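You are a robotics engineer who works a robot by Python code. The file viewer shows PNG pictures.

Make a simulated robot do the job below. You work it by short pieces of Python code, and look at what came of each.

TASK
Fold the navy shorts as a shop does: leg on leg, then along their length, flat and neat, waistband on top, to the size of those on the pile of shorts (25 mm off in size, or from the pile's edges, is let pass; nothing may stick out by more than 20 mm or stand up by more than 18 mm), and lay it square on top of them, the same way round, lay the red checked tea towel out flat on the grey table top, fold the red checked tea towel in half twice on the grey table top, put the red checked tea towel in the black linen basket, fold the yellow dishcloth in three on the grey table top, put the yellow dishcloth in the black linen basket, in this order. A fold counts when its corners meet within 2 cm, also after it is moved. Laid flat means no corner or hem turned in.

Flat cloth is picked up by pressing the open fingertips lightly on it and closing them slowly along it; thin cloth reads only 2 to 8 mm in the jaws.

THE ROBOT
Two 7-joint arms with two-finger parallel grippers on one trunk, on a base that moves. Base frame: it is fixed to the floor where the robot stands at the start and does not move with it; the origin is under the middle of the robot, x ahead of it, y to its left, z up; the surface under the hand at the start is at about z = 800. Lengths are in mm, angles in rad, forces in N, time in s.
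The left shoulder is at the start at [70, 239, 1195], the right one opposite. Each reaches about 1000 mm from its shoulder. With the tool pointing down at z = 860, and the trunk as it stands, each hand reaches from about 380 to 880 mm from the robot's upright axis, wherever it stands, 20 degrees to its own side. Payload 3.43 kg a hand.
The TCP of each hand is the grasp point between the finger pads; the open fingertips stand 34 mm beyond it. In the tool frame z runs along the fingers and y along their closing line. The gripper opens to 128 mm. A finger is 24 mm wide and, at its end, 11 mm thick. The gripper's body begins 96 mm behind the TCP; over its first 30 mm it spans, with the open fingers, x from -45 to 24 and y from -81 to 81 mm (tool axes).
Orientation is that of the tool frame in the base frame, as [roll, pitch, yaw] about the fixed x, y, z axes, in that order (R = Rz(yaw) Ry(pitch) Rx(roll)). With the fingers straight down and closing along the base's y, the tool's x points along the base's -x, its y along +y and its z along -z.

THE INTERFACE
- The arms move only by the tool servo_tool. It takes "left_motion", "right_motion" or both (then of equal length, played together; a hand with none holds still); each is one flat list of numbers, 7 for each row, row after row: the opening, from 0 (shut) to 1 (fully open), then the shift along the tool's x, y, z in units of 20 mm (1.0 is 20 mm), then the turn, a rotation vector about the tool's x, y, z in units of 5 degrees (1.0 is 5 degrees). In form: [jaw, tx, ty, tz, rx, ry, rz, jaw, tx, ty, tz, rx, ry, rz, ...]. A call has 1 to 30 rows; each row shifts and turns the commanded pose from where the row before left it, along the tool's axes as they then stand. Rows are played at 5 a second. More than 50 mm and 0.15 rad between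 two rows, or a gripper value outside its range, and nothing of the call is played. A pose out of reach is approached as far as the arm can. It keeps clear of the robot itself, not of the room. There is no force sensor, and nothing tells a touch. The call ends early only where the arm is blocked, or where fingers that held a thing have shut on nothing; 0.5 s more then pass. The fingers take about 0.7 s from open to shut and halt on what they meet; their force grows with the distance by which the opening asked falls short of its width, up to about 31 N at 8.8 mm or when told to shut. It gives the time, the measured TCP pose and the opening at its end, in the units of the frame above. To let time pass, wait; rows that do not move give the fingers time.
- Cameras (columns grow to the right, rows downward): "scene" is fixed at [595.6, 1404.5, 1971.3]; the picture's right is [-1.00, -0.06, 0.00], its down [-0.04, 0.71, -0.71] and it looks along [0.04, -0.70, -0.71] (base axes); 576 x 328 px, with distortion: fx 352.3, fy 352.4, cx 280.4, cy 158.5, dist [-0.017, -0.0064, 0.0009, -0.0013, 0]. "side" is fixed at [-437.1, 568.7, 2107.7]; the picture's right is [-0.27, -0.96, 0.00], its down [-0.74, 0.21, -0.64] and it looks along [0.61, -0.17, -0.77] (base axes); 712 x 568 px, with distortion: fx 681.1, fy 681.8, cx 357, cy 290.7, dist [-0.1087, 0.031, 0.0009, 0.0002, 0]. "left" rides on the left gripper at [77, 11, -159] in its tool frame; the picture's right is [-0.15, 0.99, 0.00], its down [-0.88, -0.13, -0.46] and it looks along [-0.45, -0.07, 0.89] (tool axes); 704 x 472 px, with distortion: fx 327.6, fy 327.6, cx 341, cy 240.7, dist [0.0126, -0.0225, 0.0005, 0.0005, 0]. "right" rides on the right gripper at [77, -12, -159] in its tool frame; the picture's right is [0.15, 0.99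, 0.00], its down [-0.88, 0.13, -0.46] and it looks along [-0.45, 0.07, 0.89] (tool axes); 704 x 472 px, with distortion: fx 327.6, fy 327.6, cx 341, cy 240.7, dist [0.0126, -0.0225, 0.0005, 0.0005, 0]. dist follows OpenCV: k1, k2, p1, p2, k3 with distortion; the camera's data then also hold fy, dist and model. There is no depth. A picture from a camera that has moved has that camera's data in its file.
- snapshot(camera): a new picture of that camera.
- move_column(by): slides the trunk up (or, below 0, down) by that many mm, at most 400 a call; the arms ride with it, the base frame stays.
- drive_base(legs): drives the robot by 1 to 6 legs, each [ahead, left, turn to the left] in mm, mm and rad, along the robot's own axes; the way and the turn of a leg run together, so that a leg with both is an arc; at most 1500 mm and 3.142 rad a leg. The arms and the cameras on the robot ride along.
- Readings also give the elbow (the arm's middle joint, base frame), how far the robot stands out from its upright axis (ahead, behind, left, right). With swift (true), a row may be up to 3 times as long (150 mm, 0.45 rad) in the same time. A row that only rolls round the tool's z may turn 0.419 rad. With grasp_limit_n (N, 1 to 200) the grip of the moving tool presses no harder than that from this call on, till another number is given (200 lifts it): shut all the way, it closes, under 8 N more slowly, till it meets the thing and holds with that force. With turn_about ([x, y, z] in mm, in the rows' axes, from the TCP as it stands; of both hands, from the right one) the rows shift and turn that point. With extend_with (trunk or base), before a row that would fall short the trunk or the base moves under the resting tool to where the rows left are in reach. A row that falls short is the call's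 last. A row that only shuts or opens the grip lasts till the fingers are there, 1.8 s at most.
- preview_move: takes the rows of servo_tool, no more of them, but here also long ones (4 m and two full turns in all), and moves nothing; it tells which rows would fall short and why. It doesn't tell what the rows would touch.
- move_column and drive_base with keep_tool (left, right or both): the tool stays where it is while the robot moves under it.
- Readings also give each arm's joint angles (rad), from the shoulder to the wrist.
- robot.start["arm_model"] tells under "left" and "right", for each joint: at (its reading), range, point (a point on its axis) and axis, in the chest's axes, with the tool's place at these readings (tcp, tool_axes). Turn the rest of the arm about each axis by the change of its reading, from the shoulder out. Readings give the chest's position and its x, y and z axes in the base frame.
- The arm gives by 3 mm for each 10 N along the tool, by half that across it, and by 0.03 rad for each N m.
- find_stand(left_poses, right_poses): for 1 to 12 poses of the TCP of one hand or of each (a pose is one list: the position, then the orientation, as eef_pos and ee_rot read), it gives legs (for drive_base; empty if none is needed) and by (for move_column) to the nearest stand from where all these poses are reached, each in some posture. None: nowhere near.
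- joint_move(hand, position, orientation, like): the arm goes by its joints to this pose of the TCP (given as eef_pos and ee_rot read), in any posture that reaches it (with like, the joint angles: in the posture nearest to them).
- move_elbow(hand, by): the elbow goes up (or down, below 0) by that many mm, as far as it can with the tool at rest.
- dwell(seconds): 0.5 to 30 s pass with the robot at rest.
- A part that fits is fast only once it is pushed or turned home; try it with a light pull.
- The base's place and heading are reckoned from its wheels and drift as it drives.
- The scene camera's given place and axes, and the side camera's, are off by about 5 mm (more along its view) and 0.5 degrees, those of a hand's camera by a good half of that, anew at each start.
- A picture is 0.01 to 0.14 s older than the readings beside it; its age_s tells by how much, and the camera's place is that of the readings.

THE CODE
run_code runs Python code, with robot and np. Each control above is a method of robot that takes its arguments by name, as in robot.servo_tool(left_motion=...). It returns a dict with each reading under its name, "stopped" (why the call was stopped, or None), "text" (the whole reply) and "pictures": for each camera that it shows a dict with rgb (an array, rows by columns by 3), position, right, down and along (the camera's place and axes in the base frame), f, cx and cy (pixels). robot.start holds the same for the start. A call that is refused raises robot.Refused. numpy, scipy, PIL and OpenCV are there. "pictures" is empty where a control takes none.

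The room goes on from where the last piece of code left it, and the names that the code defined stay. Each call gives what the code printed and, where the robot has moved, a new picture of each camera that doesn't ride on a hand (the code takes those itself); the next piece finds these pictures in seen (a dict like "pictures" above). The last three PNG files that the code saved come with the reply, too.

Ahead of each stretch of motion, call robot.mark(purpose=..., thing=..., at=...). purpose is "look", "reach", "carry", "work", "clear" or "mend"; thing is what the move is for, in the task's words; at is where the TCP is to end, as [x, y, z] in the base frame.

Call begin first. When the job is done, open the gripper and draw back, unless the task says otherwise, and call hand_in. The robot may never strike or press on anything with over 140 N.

Request:
begin()

```text
The code runs in /workdir/runs/start0.
time: 0.0
left_eef_pos: [312.8, 470.4, 1121.8]
left_ee_rot: [-3.14, 0.0, -3.142]
left_opening: 128.2
left_joint angles: [0.689, 1.78, -0.243, 2.337, -1.133, 1.773, -2.428]
left_elbow: [43.0, 660.0, 1278.0]
right_eef_pos: [619.4, 37.5, 1094.5]
right_ee_rot: [-3.14, 0.0, 3.14]
right_opening: 128.2
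right_joint angles: [1.768, 0.157, -1.492, 1.419, -1.396, 1.705, -1.859]
right_elbow: [489.0, -275.0, 1281.0]
trunk travel left (down, up): [-675.0, 265.0]
robot x, y, heading: [-0.5, 3.1, -0.002]
stands out: [670.0, 300.0, 740.0, 340.0]
chest position: [3.8, 2.4, 1194.9]
chest axes: [[1.0, 0.0, -0.0032], [0.0, 1.0, -0.002], [0.0032, 0.002, 1.0]]
at 0 s; pictures: scene, side
```

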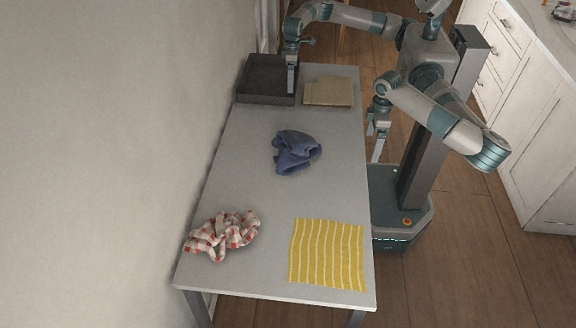

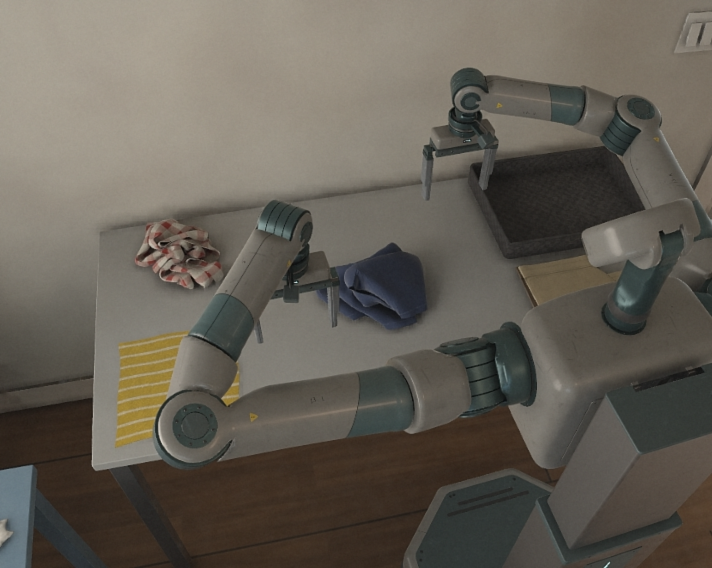

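```python
import cv2, json, os
from PIL import Image
print(robot.start.keys())
for k,v in robot.start.items():
    if k not in('pictures',): print(k, v)
P=robot.start['pictures']
for k,p in P.items():
    print(k,{a:(b if a!='rgb' else b.shape) for a,b in p.items()})
L=robot.snapshot(camera='left');R=robot.snapshot(camera='right')
for r,n in((L,'left'),(R,'right')):
    p=r['pictures'][n]
    print({a:(b if a!='rgb' else b.shape) for a,b in p.items()})
    Image.fromarray(p['rgb']).resize((1408,944),Image.LANCZOS).save(n+'.png')
Image.fromarray(P['scene']['rgb'][30:328,150:420]).resize((1080,1192),Image.LANCZOS).save('sc.png')
```

```text
dict_keys(['stopped', 'text', 'time', 'left_eef_pos', 'left_ee_rot', 'left_opening', 'left_joint angles', 'left_elbow', 'right_eef_pos', 'right_ee_rot', 'right_opening', 'right_joint angles', 'right_elbow', 'trunk travel left (down, up)', 'robot x, y, heading', 'stands out', 'chest position', 'chest axes', 'pictures', 'arm_model'])
stopped None
text time: 0.0
left_eef_pos: [312.8, 470.4, 1121.8]
left_ee_rot: [-3.14, 0.0, -3.142]
left_opening: 128.2
left_joint angles: [0.689, 1.78, -0.243, 2.337, -1.133, 1.773, -2.428]
left_elbow: [43.0, 660.0, 1278.0]
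right_eef_pos: [619.4, 37.5, 1094.5]
right_ee_rot: [-3.14, 0.0, 3.14]
right_opening: 128.2
right_joint angles: [1.768, 0.157, -1.492, 1.419, -1.396, 1.705, -1.859]
right_elbow: [489.0, -275.0, 1281.0]
trunk travel left (down, up): [-675.0, 265.0]
robot x, y, heading: [-0.5, 3.1, -0.002]
stands out: [670.0, 300.0, 740.0, 340.0]
chest position: [3.8, 2.4, 1194.9]
chest axes: [[1.0, 0.0, -0.0032], [0.0, 1.0, -0.002], [0.0032, 0.002, 1.0]]
time 0.0
left_eef_pos [312.8, 470.4, 1121.8]
left_ee_rot [-3.14, 0.0, -3.142]
left_opening 128.2
left_joint angles [0.689, 1.78, -0.243, 2.337, -1.133, 1.773, -2.428]
left_elbow [43.0, 660.0, 1278.0]
right_eef_pos [619.4, 37.5, 1094.5]
right_ee_rot [-3.14, 0.0, 3.14]
right_opening 128.2
right_joint angles [1.768, 0.157, -1.492, 1.419, -1.396, 1.705, -1.859]
right_elbow [489.0, -275.0, 1281.0]
trunk travel left (down, up) [-675.0, 265.0]
robot x, y, heading [-0.5, 3.1, -0.002]
stands out [670.0, 300.0, 740.0, 340.0]
chest position [3.8, 2.4, 1194.9]
chest axes [[1.0, 0.0, -0.0032], [0.0, 1.0, -0.002], [0.0032, 0.002, 1.0]]
arm_model {'left': {'at': [0.68853, 1.78093, -0.24243, 2.33734, -1.1322, 1.77273, -2.42723], 'range': [[-1.15192, 2.96706], [-0.40143, 2.56563], [-2.56563, 2.56563], [0.03491, 2.51327], [-2.86234, 2.86234], [-2.00713, 2.00713], [-3.00197, 3.00197]], 'point': [[66.2, 160.9, 0.9], [66.2, 237.1, 1.0], [49.1, 362.7, 21.9], [38.5, 657.5, 85.0], [135.3, 612.4, 120.6], [304.3, 465.3, 167.1], [304.7, 465.4, 112.1]], 'axis': [[0.0, -1.0, -0.002], [0.7701, -0.0013, 0.6379], [0.133, -0.9777, -0.1626], [0.4207, 0.2042, -0.8839], [-0.7387, 0.6427, -0.2031], [0.6554, 0.7552, 0.006], [-0.0058, -0.0028, 1.0]], 'slides': [False, False, False, False, False, False, False], 'tcp': [305.7, 465.9, -68.9], 'tool_axes': [[-1.0, 0.0004, -0.0058],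 [0.0004, 1.0, 0.0028], [0.0058, 0.0028, -1.0]]}, 'right': {'at': [1.76767, 0.1576, -1.49208, 1.4193, -1.39661, 1.70519, -1.85878], 'range': [[-1.15192, 2.96706], [-0.40143, 2.56563], [-2.56563, 2.56563], [0.03491, 2.51327], [-2.86234, 2.86234], [-2.00713, 2.00713], [-3.00197, 3.00197]], 'point': [[66.2, -165.7, 0.2], [66.2, -241.8, 0.1], [190.6, -262.1, 25.3], [485.4, -277.1, 87.6], [546.3, -184.8, 108.3], [610.9, 32.5, 139.9], [611.3, 32.6, 85.0]], 'axis': [[0.0, -1.0, -0.002], [0.1986, 0.002, -0.9801], [0.9679, -0.1574, 0.1959], [-0.2101, -0.0796, 0.9744], [0.2823, 0.9493, 0.1384], [-0.9583, 0.2857, -0.0054], [0.0065, 0.0027, -1.0]], 'slides': [False, False, False, False, False, False, False], 'tcp': [612.5, 33.1, -96.0], 'tool_axes': [[-1.0, 0.0017, -0.0065], [0.0017, 1.0, 0.0027], [0.0065, 0.0027, -1.0]]}}
scene {'position': array([ 595.6, 1404.5, 1971.3]), 'right': array([-0.9985, -0.0553,  0.    ]), 'down': array([-0.0392,  0.708 , -0.7052]), 'along': array([ 0.039 , -0.7041, -0.709 ]), 'f': 352.3, 'cx': 280.4, 'cy': 158.5, 'fy': 352.4, 'dist': array([-0.017 , -0.0064,  0.0009, -0.0013,  0.    ]), 'model': 'radial', 'age_s': 0.044, 'rgb': (328, 576, 3)}
right {'position': array([ 542.2,   26.4, 1252.7]), 'right': array([-0.1437,  0.9896, -0.0017]), 'down': array([0.8805, 0.1286, 0.4563]), 'along': array([ 0.4517,  0.0641, -0.8898]), 'f': 327.6, 'cx': 341.0, 'cy': 240.7, 'fy': 327.6, 'dist': array([ 0.0126, -0.0225,  0.0005,  0.0005,  0.    ]), 'model': 'radial', 'age_s': 0.052, 'rgb': (472, 704, 3)}
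left {'position': array([ 235.7,  481.3, 1280.8]), 'right': array([ 0.1477,  0.9891, -0.0014]), 'down': array([ 0.8802, -0.1307,  0.4562]), 'along': array([ 0.451 , -0.0686, -0.8899]), 'f': 327.6, 'cx': 341.0, 'cy': 240.7, 'fy': 327.6, 'dist': array([ 0.0126, -0.0225,  0.0005,  0.0005,  0.    ]), 'model': 'radial', 'age_s': 0.028, 'rgb': (472, 704, 3)}
side {'position': array([-437.1,  568.7, 2107.7]), 'right': array([-0.2689, -0.9632,  0.    ]), 'down': array([-0.7417,  0.2071, -0.638 ]), 'along': array([ 0.6144, -0.1716, -0.7701]), 'f': 681.1, 'cx': 357.0, 'cy': 290.7, 'fy': 681.8, 'dist': array([-0.1087,  0.031 ,  0.0009,  0.0002,  0.    ]), 'model': 'radial', 'age_s': 0.033, 'rgb': (568, 712, 3)}
{'position': array([ 235.7,  481.3, 1280.8]), 'right': array([ 0.1477,  0.9891, -0.0014]), 'down': array([ 0.8802, -0.1307,  0.4562]), 'along': array([ 0.451 , -0.0686, -0.8899]), 'f': 327.6, 'cx': 341.0, 'cy': 240.7, 'fy': 327.6, 'dist': array([ 0.0126, -0.0225,  0.0005,  0.0005,  0.    ]), 'model': 'radial', 'age_s': 0.028, 'rgb': (472, 704, 3)}
{'position': array([ 542.2,   26.4, 1252.7]), 'right': array([-0.1437,  0.9896, -0.0017]), 'down': array([0.8805, 0.1286, 0.4563]), 'along': array([ 0.4517,  0.0641, -0.8898]), 'f': 327.6, 'cx': 341.0, 'cy': 240.7, 'fy': 327.6, 'dist': array([ 0.0126, -0.0225,  0.0005,  0.0005,  0.    ]), 'model': 'radial', 'age_s': 0.052, 'rgb': (472, 704, 3)}
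at 0 s; pictures: left.png, right.png, sc.png
```

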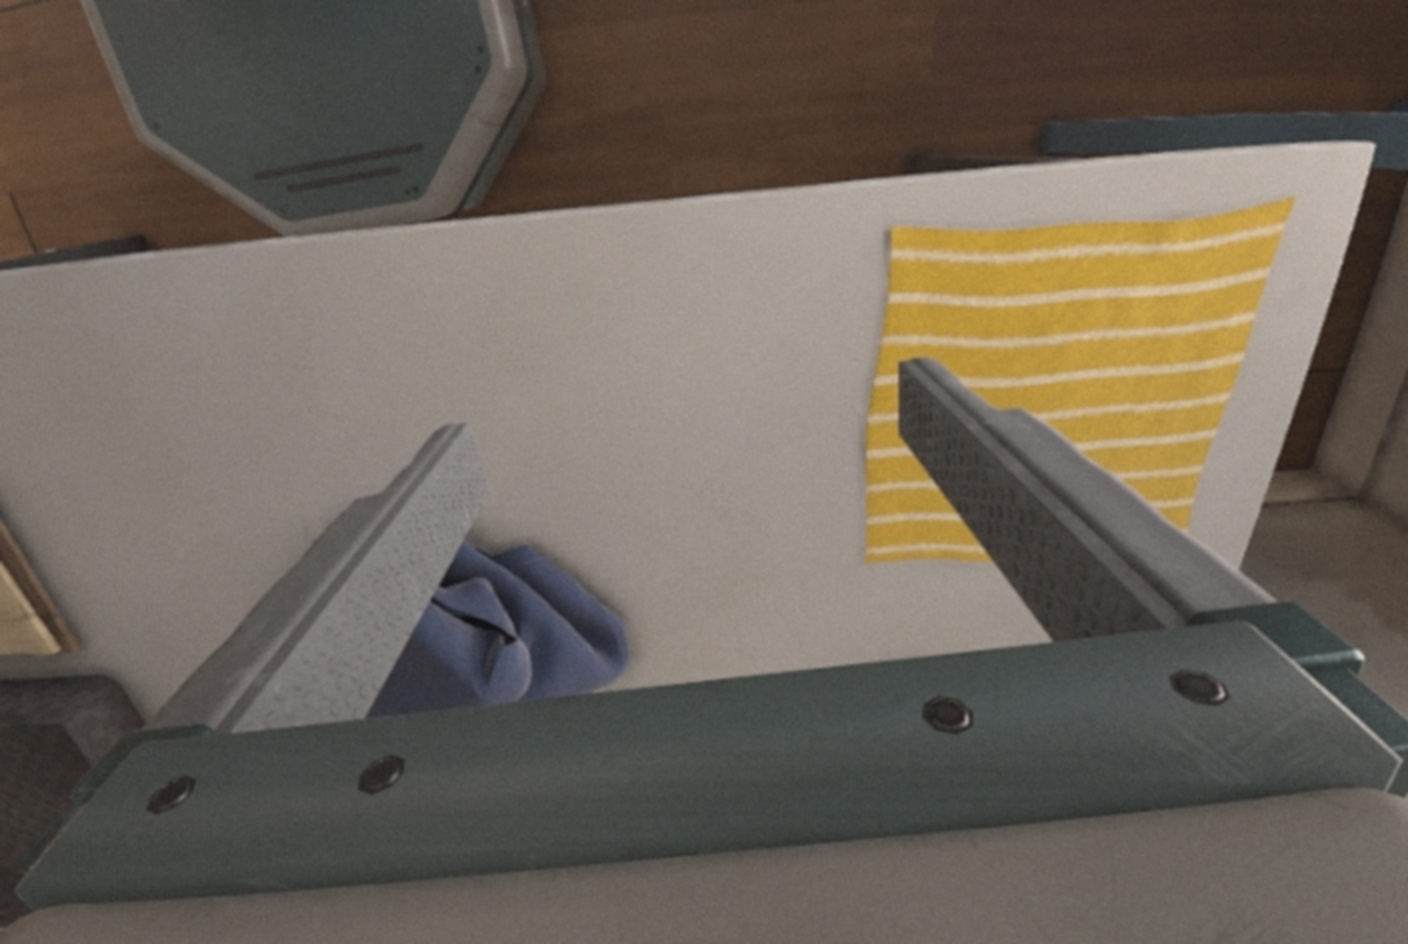

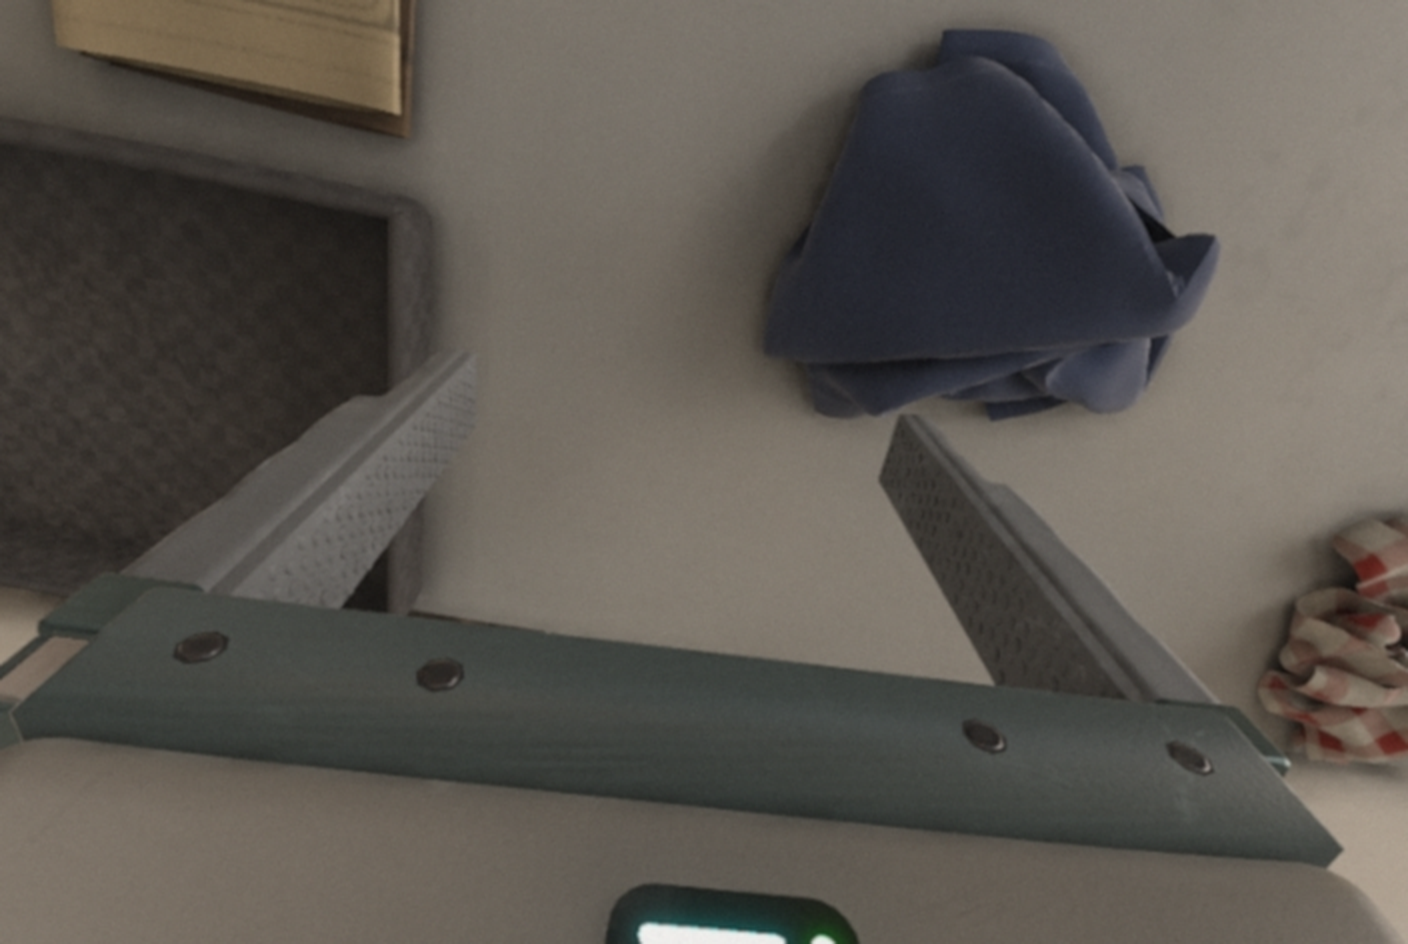

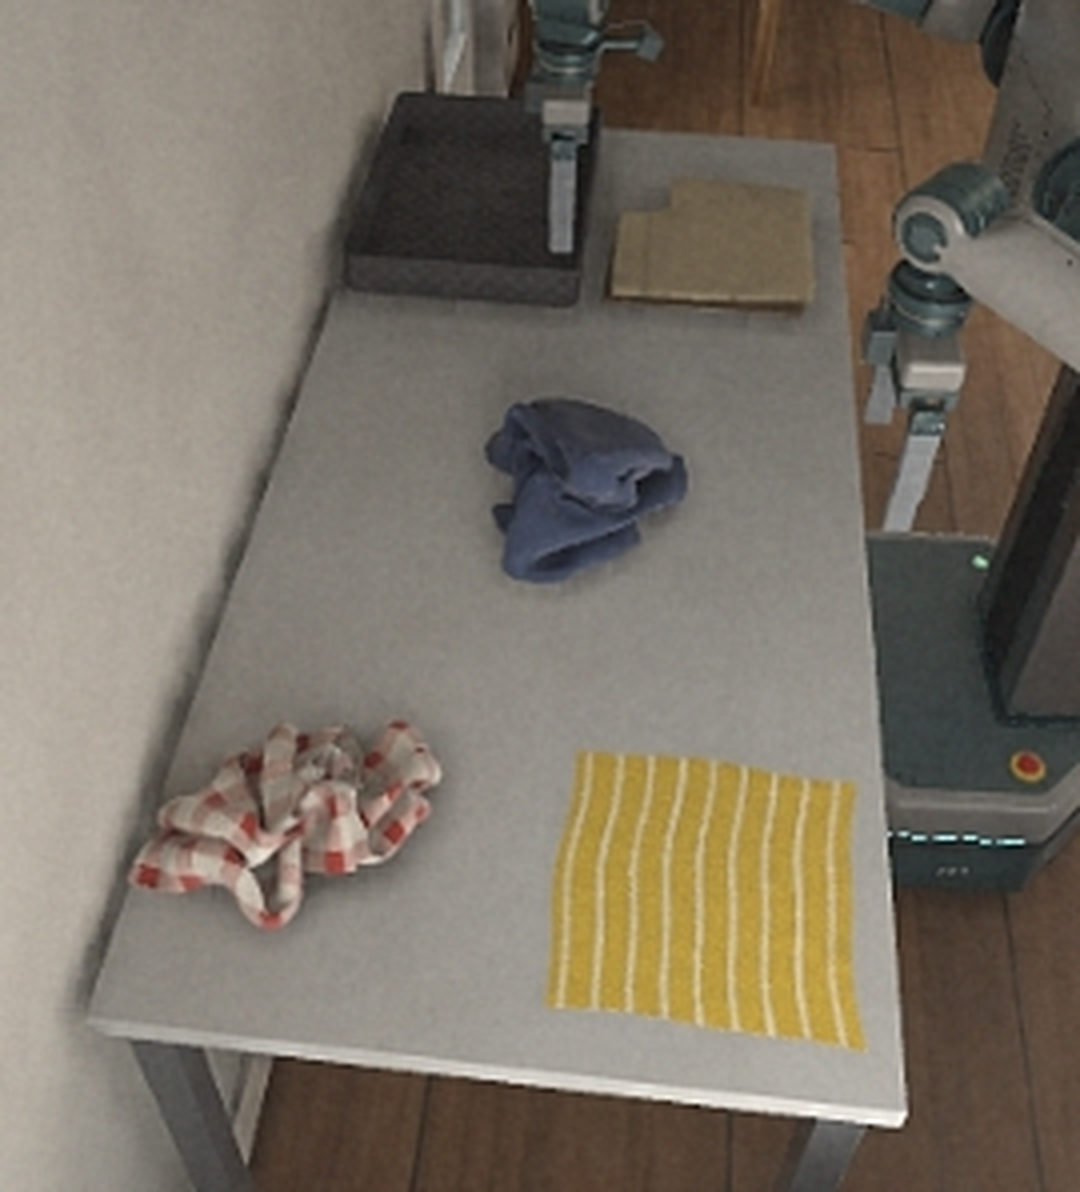

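```python
from scipy.spatial.transform import Rotation as Rot
from PIL import ImageDraw
def proj(p,X):
    X=np.asarray(X,float); d=X-p['position']
    z=d@p['along']; x=d@p['right']/z; y=d@p['down']/z
    k1,k2,p1,p2,k3=p['dist']; r2=x*x+y*y
    f=1+k1*r2+k2*r2*r2+k3*r2**3
    xd=x*f+2*p1*x*y+p2*(r2+2*x*x); yd=y*f+p1*(r2+2*y*y)+2*p2*x*y
    u=p['f']*xd+p['cx']; v=p['fy']*yd+p['cy']
    bad=(z<=1)|(r2>2.2)
    u=np.where(bad,-1e4,u); v=np.where(bad,-1e4,v)
    return np.stack([u,v],-1)
def ray(p,u,v):
    K=np.array([[p['f'],0,p['cx']],[0,p['fy'],p['cy']],[0,0,1]])
    x,y=cv2.undistortPoints(np.array([[[u,v]]],float),K,np.array(p['dist']))[0,0]
    d=p['along']+x*p['right']+y*p['down']; return d/np.linalg.norm(d)
def bp(p,u,v,z=800):
    d=ray(p,u,v); return p['position']+d*(z-p['position'][2])/d[2]
def tri(obs):
    A=np.zeros((3,3));b=np.zeros(3)
    for p,u,v in obs:
        d=ray(p,u,v);M=np.eye(3)-np.outer(d,d);A+=M;b+=M@p['position']
    X=np.linalg.solve(A,b)
    return X,[np.round(proj(p,X)-[u,v],1) for p,u,v in obs]
def ortho(p,xr=(250,1050),yr=(-600,1100),z=800,s=0.8,grid=100,gain=1.0):
    # picture: up = +x, left = +y
    xs=np.arange(xr[1],xr[0],-1/s); ys=np.arange(yr[1],yr[0],-1/s)
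    X,Y=np.meshgrid(xs,ys,indexing='ij')
    uv=proj(p,np.stack([X,Y,np.full_like(X,z)],-1)).astype(np.float32)
    im=cv2.remap(p['rgb'],uv[...,0],uv[...,1],cv2.INTER_CUBIC)
    im=np.clip(im.astype(float)*gain,0,255).astype(np.uint8)
    I=Image.fromarray(im);D=ImageDraw.Draw(I,'RGBA')
    if grid:
        for x in range(int(np.ceil(xr[0]/grid))*grid,xr[1]+1,grid):
            r=(xr[1]-x)*s;D.line([(0,r),(I.width,r)],fill=(0,255,255,70));D.text((2,r+1),str(x),fill=(255,255,0,255))
        for y in range(int(np.ceil(yr[0]/grid))*grid,yr[1]+1,grid):
            c=(yr[1]-y)*s;D.line([(c,0),(c,I.height)],fill=(0,255,255,70));D.text((c+2,2),str(y),fill=(255,255,0,255))
    return I
def stack(ims,name,vert=True):
    W=max(i.width for i in ims) if vert else sum(i.width for i in ims)
    H=sum(i.height for i in ims) if vert else max(i.height for i in ims)
    O=Image.new('RGB',(W,H));o=0
    for i in ims:
        O.paste(i,(0,o) if vert else (o,0)); o+=i.height if vert else i.width
    O.save(name)
def crop(p,box,s=3,gain=1.0,grid=20):
    a=np.clip(p['rgb'].astype(float)*gain,0,255).astype(np.uint8)
    I=Image.fromarray(a).crop(box); I=I.resize((int(I.width*s),int(I.height*s)),Image.BICUBIC)
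    D=ImageDraw.Draw(I,'RGBA')
    if grid:
        for u in range((box[0]//grid+1)*grid,box[2],grid):
            c=(u+.5-box[0])*s; D.line([(c,0),(c,8)],fill=(0,255,255,255)); D.text((c+2,6),str(u),fill=(255,255,0,255))
        for v in range((box[1]//grid+1)*grid,box[3],grid):
            c=(v+.5-box[1])*s; D.line([(0,c),(8,c)],fill=(0,255,255,255)); D.text((9,c-4),str(v),fill=(255,255,0,255))
    return I
P0=dict(P)
stack([ortho(P['scene']),ortho(P['side'])],'a.png')
stack([ortho(P['left']),ortho(P['right'])],'b.png')
crop(P['side'],(290,130,712,370),3.3,1.4).save('c.png')
```

```text
at 0 s; pictures: a.png, b.png, c.png
```

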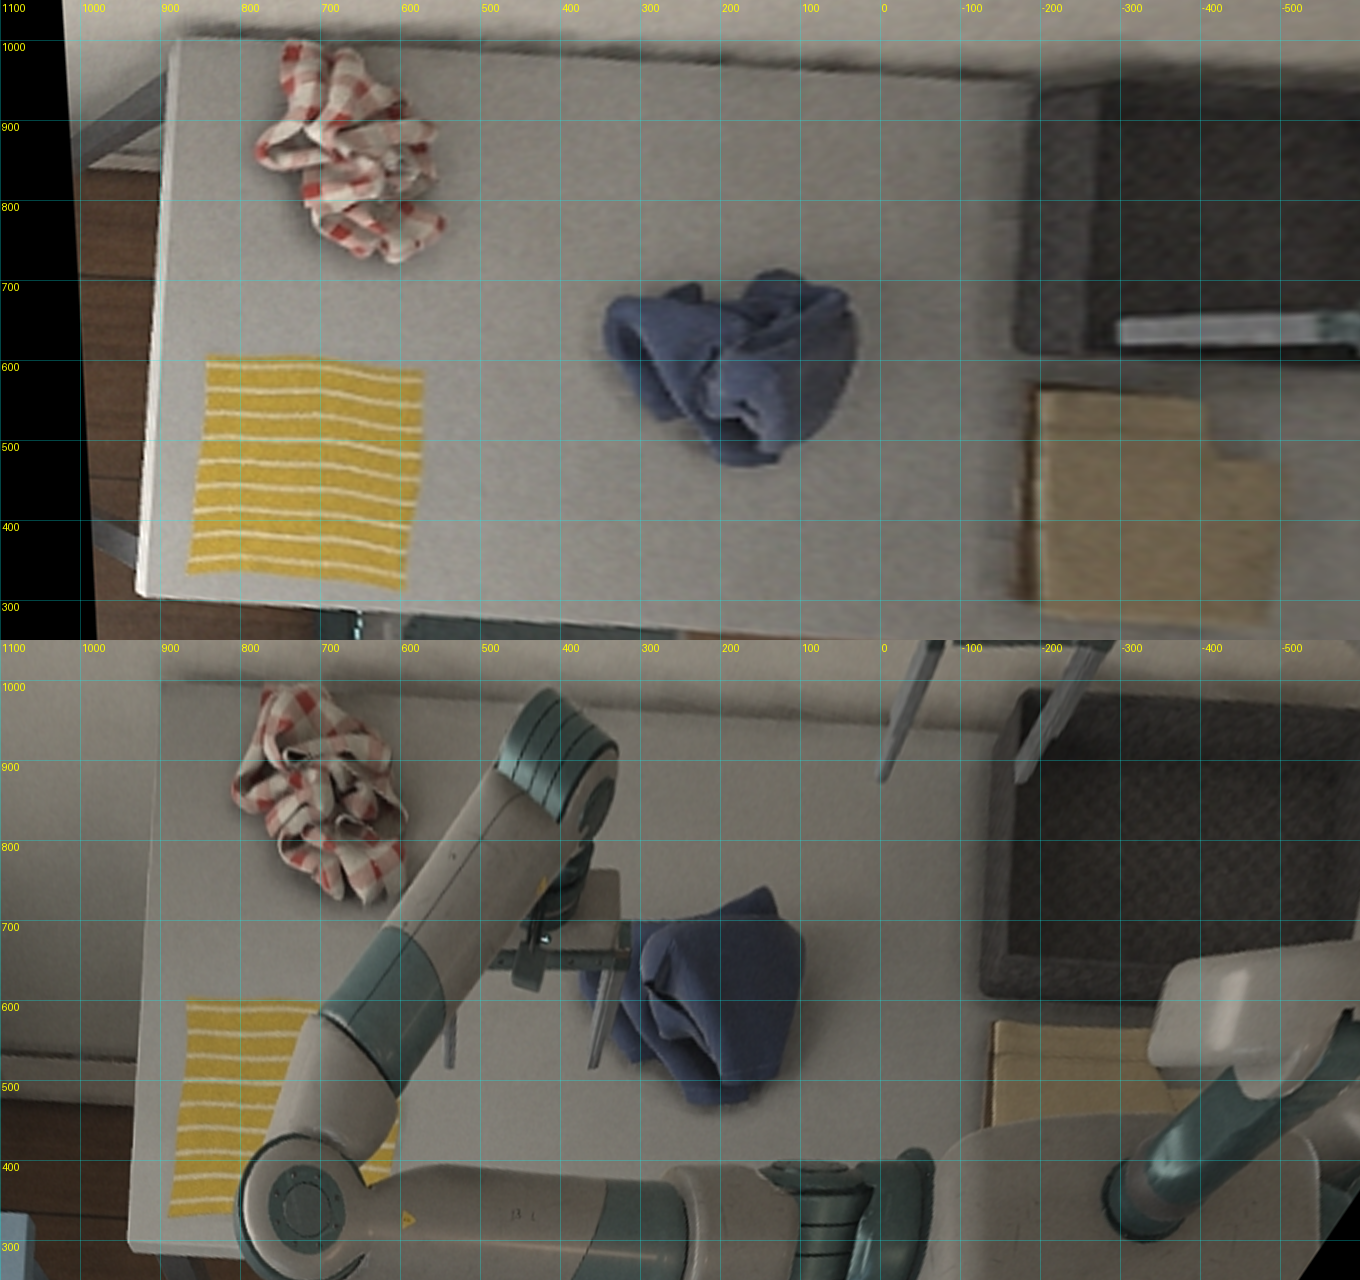

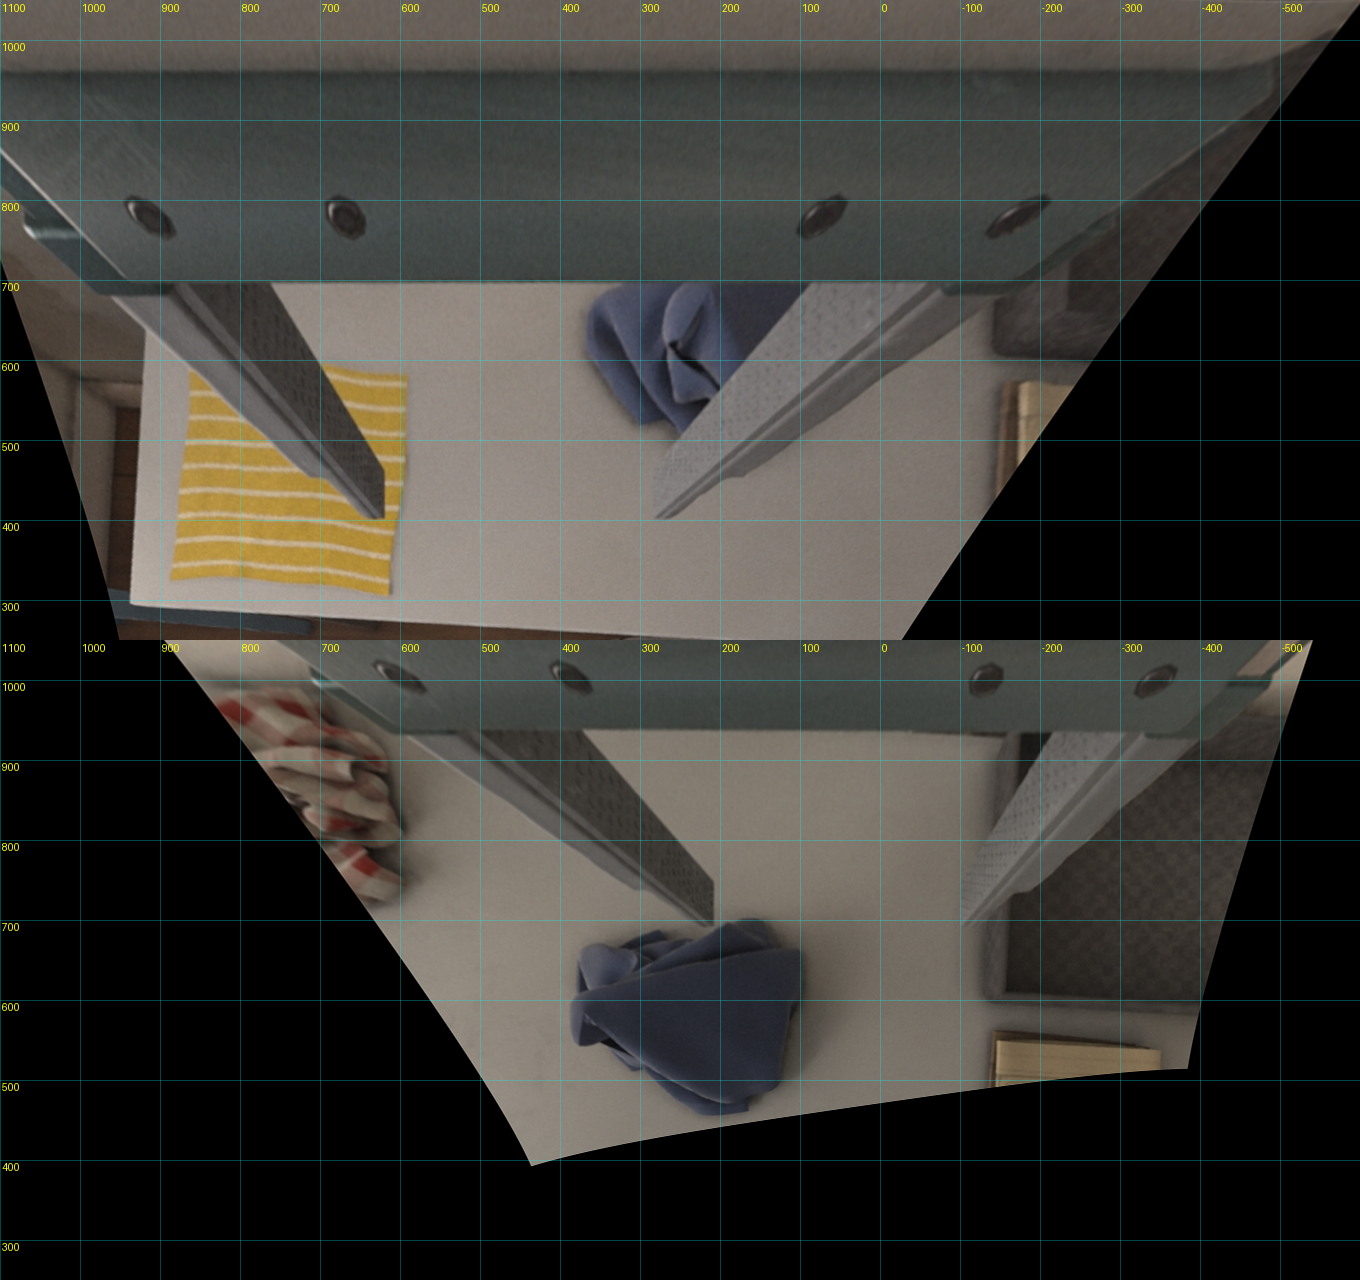

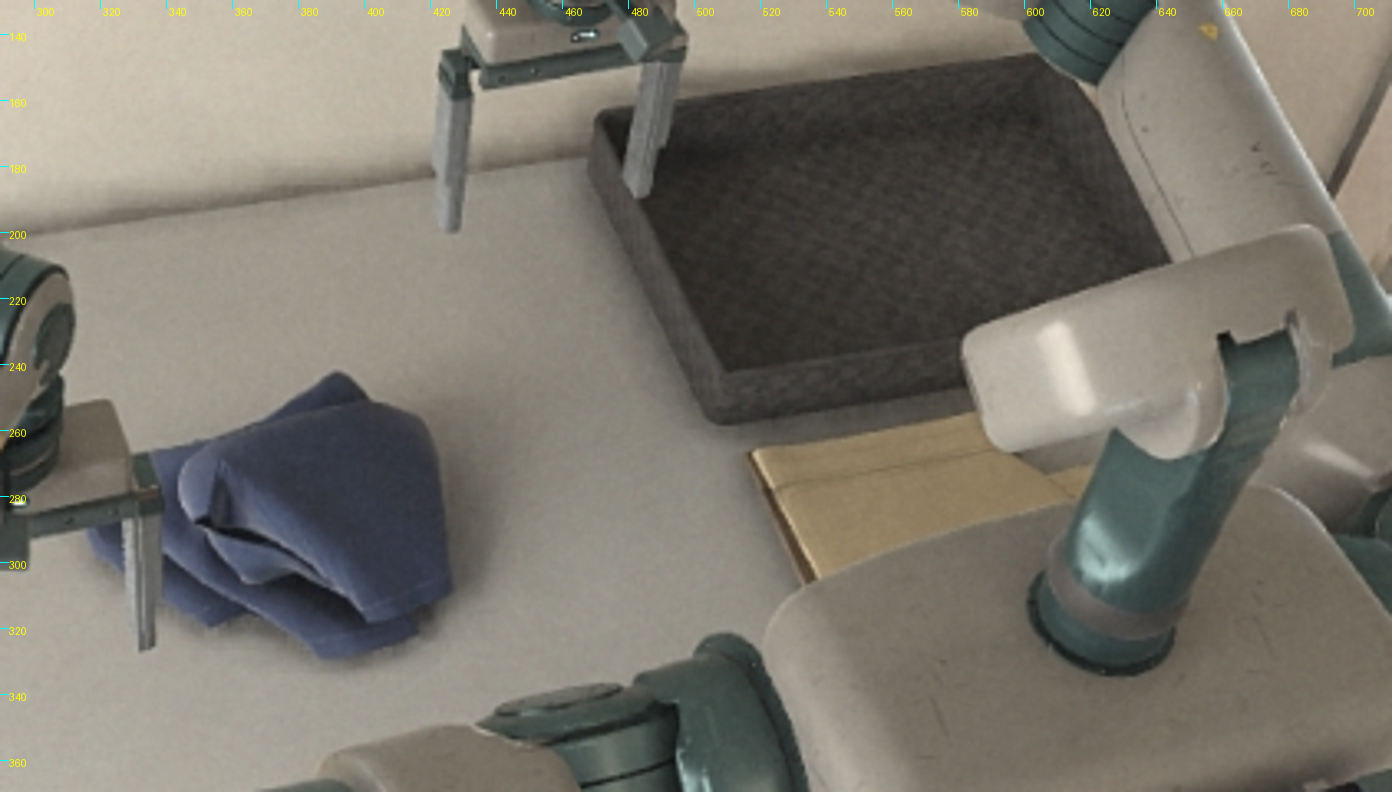

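```python
def snap(c,n=4):
    ps=[robot.snapshot(camera=c)['pictures'][c] for i in range(n)]
    p=dict(ps[-1]); p['rgb']=np.clip(np.mean([q['rgb'] for q in ps],0)+.5,0,255).astype(np.uint8); return p
S0={c:snap(c,6) for c in('scene','side','left','right')}
print(robot.snapshot(camera='scene')['time'])
def enh(p,box,s,gain=2.0,grid=20,sharp=0.8):
    I=crop(p,box,s,1.0,0); a=np.asarray(I).astype(np.float32)
    b=cv2.GaussianBlur(a,(0,0),s*1.5); a=a+sharp*(a-b)
    a=255*np.clip(a*gain/255,0,1)
    I=Image.fromarray(a.astype(np.uint8));D=ImageDraw.Draw(I,'RGBA')
    if grid:
        for u in range((box[0]//grid+1)*grid,box[2],grid):
            c=(u+.5-box[0])*s; D.line([(c,0),(c,8)],fill=(0,255,255,255)); D.text((c+2,6),str(u),fill=(255,0,0,255))
        for v in range((box[1]//grid+1)*grid,box[3],grid):
            c=(v+.5-box[1])*s; D.line([(0,c),(8,c)],fill=(0,255,255,255)); D.text((9,c-4),str(v),fill=(255,0,0,255))
    return I
stack([enh(S0['scene'],(262,120,332,186),10,1.7,10),enh(S0['side'],(310,232,436,340),6,2.0,10)],'a.png',False)
stack([enh(S0['right'],(370,0,620,220),3.4,2.2),enh(S0['left'],(175,255,325,365),4,1.8)],'b.png',False)
stack([enh(S0['scene'],(292,64,366,116),10,1.5,10),enh(S0['right'],(10,0,220,80),4,1.6)],'c.png')
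```

```text
Traceback (most recent call last):
  File "code3", line 6, in <module>
    print(robot.snapshot(camera='scene')['time'])
          ~~~~~~~~~~~~~~~~~~~~~~~~~~~~~~^^^^^^^^
KeyError: 'time'
at 0 s; pictures: none, as the robot has not moved
```

```python
def enh(p,box,s,gain=2.0,grid=20,sharp=0.8):
    I=crop(p,box,s,1.0,0); a=np.asarray(I).astype(np.float32)
    b=cv2.GaussianBlur(a,(0,0),s*1.5); a=a+sharp*(a-b)
    a=255*np.clip(a*gain/255,0,1)
    I=Image.fromarray(a.astype(np.uint8));D=ImageDraw.Draw(I,'RGBA')
    if grid:
        for u in range((box[0]//grid+1)*grid,box[2],grid):
            c=(u+.5-box[0])*s; D.line([(c,0),(c,8)],fill=(0,255,255,255)); D.text((c+2,6),str(u),fill=(255,0,0,255))
        for v in range((box[1]//grid+1)*grid,box[3],grid):
            c=(v+.5-box[1])*s; D.line([(0,c),(8,c)],fill=(0,255,255,255)); D.text((9,c-4),str(v),fill=(255,0,0,255))
    return I
stack([enh(S0['scene'],(262,120,332,186),10,1.7,10),enh(S0['side'],(310,232,436,340),6,2.0,10)],'a.png',False)
stack([enh(S0['right'],(370,0,620,220),3.4,2.2),enh(S0['left'],(175,255,325,365),4,1.8)],'b.png',False)
stack([enh(S0['scene'],(292,64,366,116),10,1.5,10),enh(S0['right'],(10,0,220,80),4,1.6)],'c.png')
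```

```text
at 0 s; pictures: a.png, b.png, c.png
```

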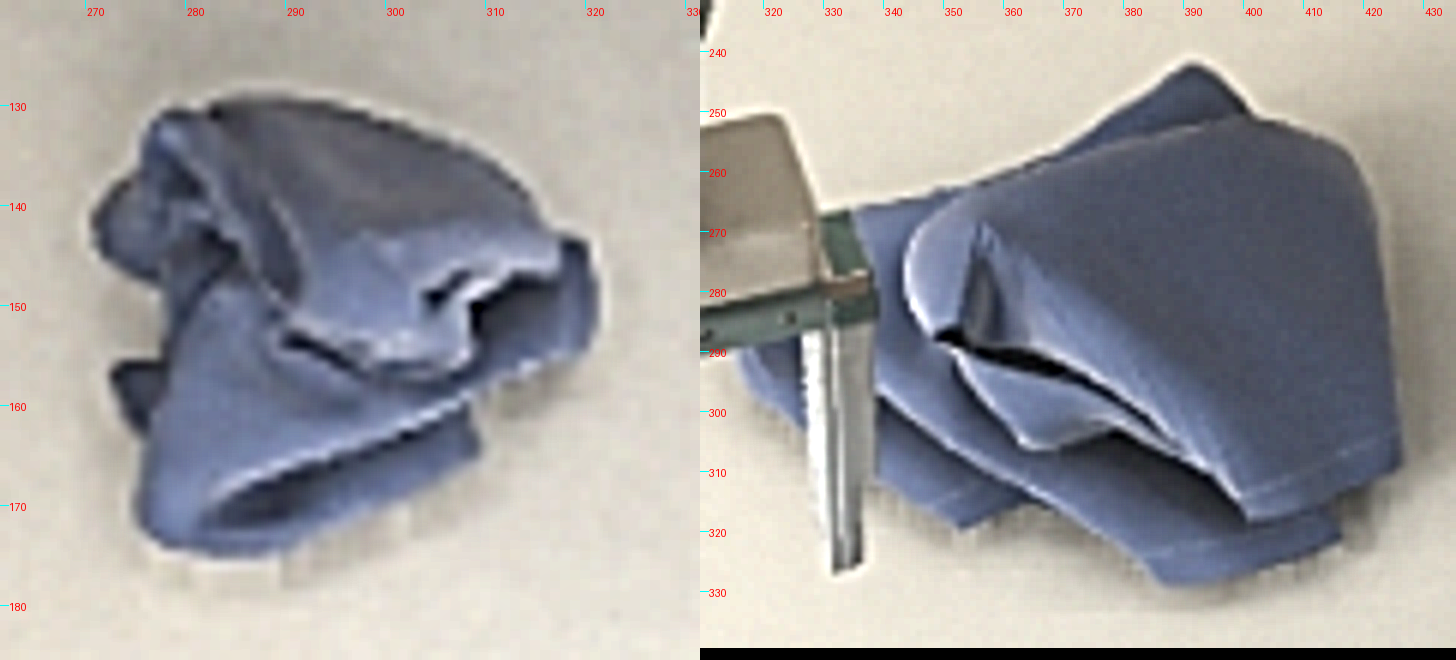

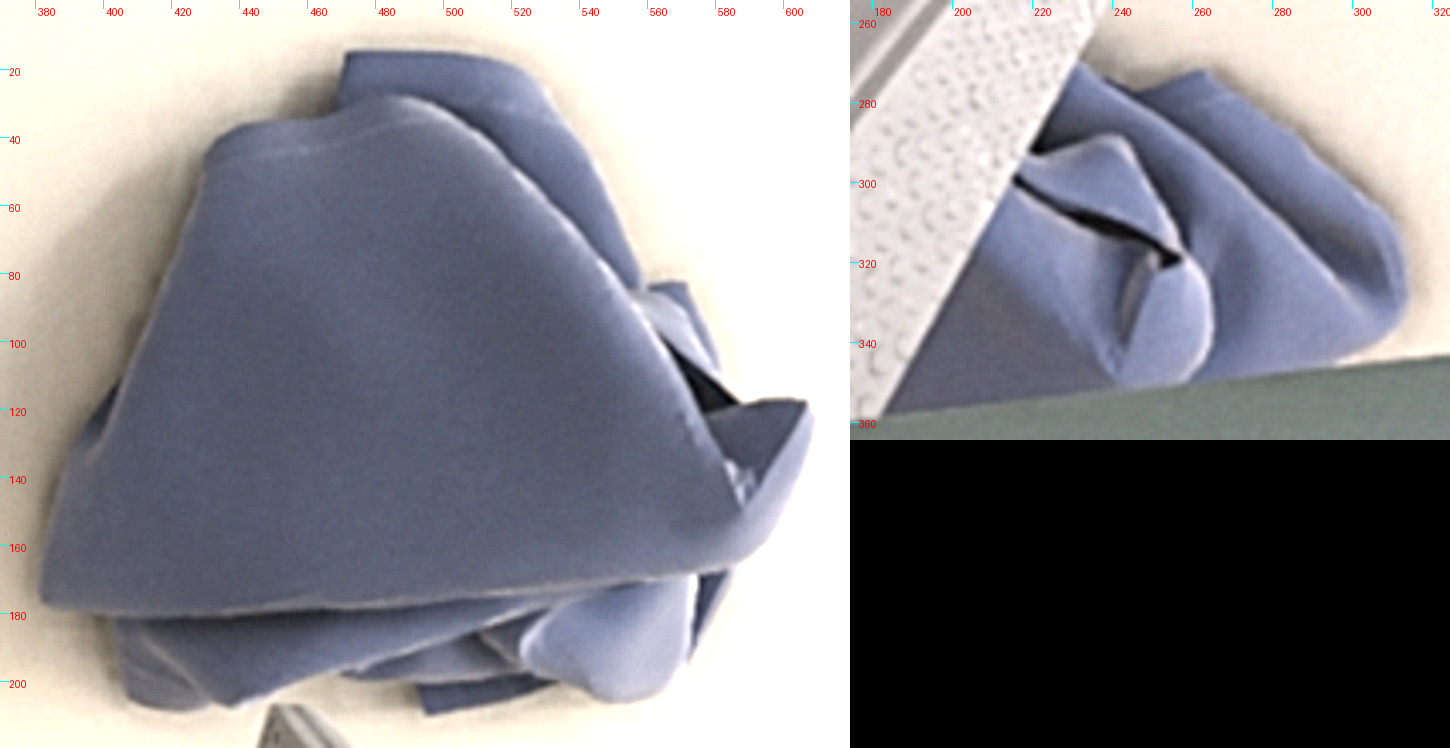

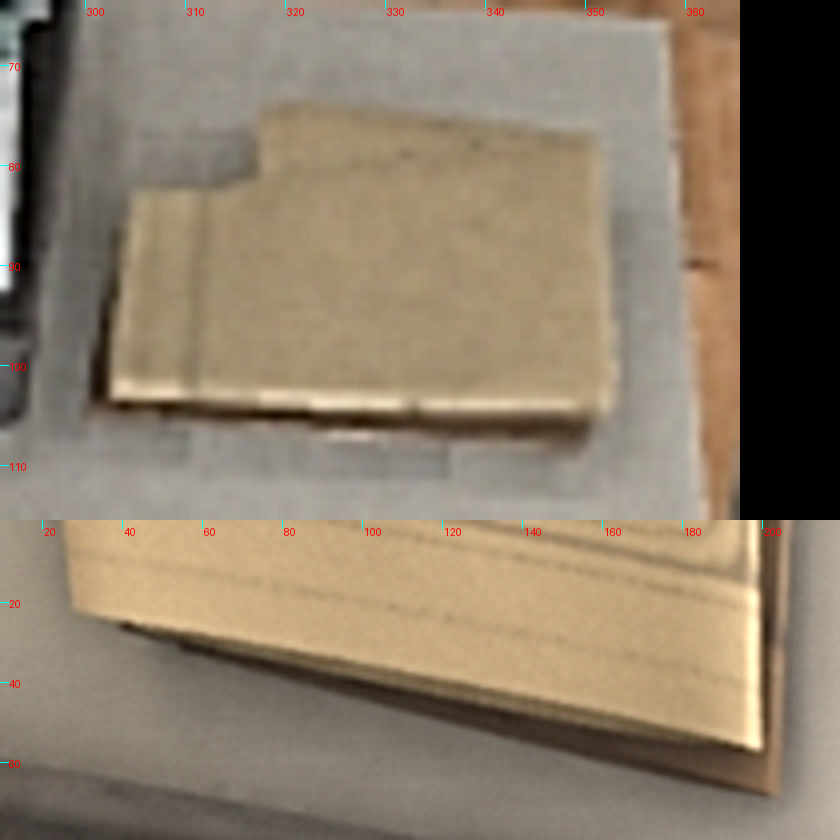

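```python
def eR(r): return Rot.from_euler('xyz',r).as_matrix()
st=robot.start
def tips(st,h):
    R=eR(st[h+'_ee_rot']);p=np.array(st[h+'_eef_pos']);o=st[h+'_opening']/2
    return [p+R@[0,sg*(o+5.5),34] for sg in(1,-1)]
def patches(p,pts,r=12,s=10,gain=1.3):
    ims=[]
    for (u,v) in pts:
        u0,v0=int(round(u)),int(round(v))
        I=enh(p,(u0-r,v0-r,u0+r,v0+r),s,gain,5,0.3);D=ImageDraw.Draw(I)
        x=(u+.5-u0+r)*s;y=(v+.5-v0+r)*s
        D.ellipse([x-3,y-3,x+3,y+3],outline=(0,255,0)); ims.append(I)
    O=Image.new('RGB',(len(ims)*2*r*s,2*r*s))
    for i,I in enumerate(ims): O.paste(I,(i*2*r*s,0))
    return O
tp=tips(st,'left')+tips(st,'right')
W=[[328,887,800],[305,615,800],[582,592,800],[600,865,800],[295,938,800],[995,890,800]]
stack([patches(S0['scene'],proj(S0['scene'],W)),patches(S0['side'],proj(S0['side'],W)),patches(S0['left'],proj(S0['left'],W[:3]+W[4:5])),patches(S0['scene'],proj(S0['scene'],tp)),patches(S0['side'],proj(S0['side'],tp))],'a.png')
for c in('scene','side','left'): print(c,proj(S0[c],W).round(1).tolist())
for c in('scene','side','left','right'): print(c,proj(S0[c],tp).round(1).tolist())
def tipc(st,h):
    R=eR(st[h+'_ee_rot']);p=np.array(st[h+'_eef_pos']);o=st[h+'_opening']/2
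    return [p+R@[sx*12,sg*o,34] for sg in(1,-1) for sx in (1,-1)]
stack([patches(S0[h],proj(S0[h],tipc(st,h)),20,7) for h in('left','right')],'b.png')
for h in('left','right'): print(h,proj(S0[h],tipc(st,h)).round(1).tolist())
```

```text
scene [[367.9, 297.9], [365.7, 229.7], [295.1, 221.6], [287.7, 287.5], [379.9, 313.7], [172.6, 288.3]]
side [[116.3, 447.3], [243.5, 427.3], [233.5, 325.4], [119.1, 344.1], [93.1, 466.7], [102.9, 231.7]]
left [[645.8, 100.8], [445.4, 112.5], [432.8, 281.1], [592.5, 270.4], [687.5, 70.6], [568.8, 415.0]]
scene [[375.2, 164.9], [370.2, 138.1], [291.2, 96.0], [292.2, 78.7]]
side [[262.5, 338.9], [335.7, 322.6], [428.0, 197.3], [484.9, 186.5]]
left [[453.8, 195.6], [235.8, 225.8], [85.4, 474.6], [-5.4, 475.0]]
right [[-10000.0, -10000.0], [-10000.0, -10000.0], [448.2, 226.3], [229.5, 196.4]]
left [[444.7, 178.1], [444.9, 214.6], [238.7, 207.5], [249.1, 241.0]]
right [[445.3, 207.8], [434.8, 241.5], [238.6, 178.9], [238.5, 215.4]]
at 0 s; pictures: a.png, b.png
```

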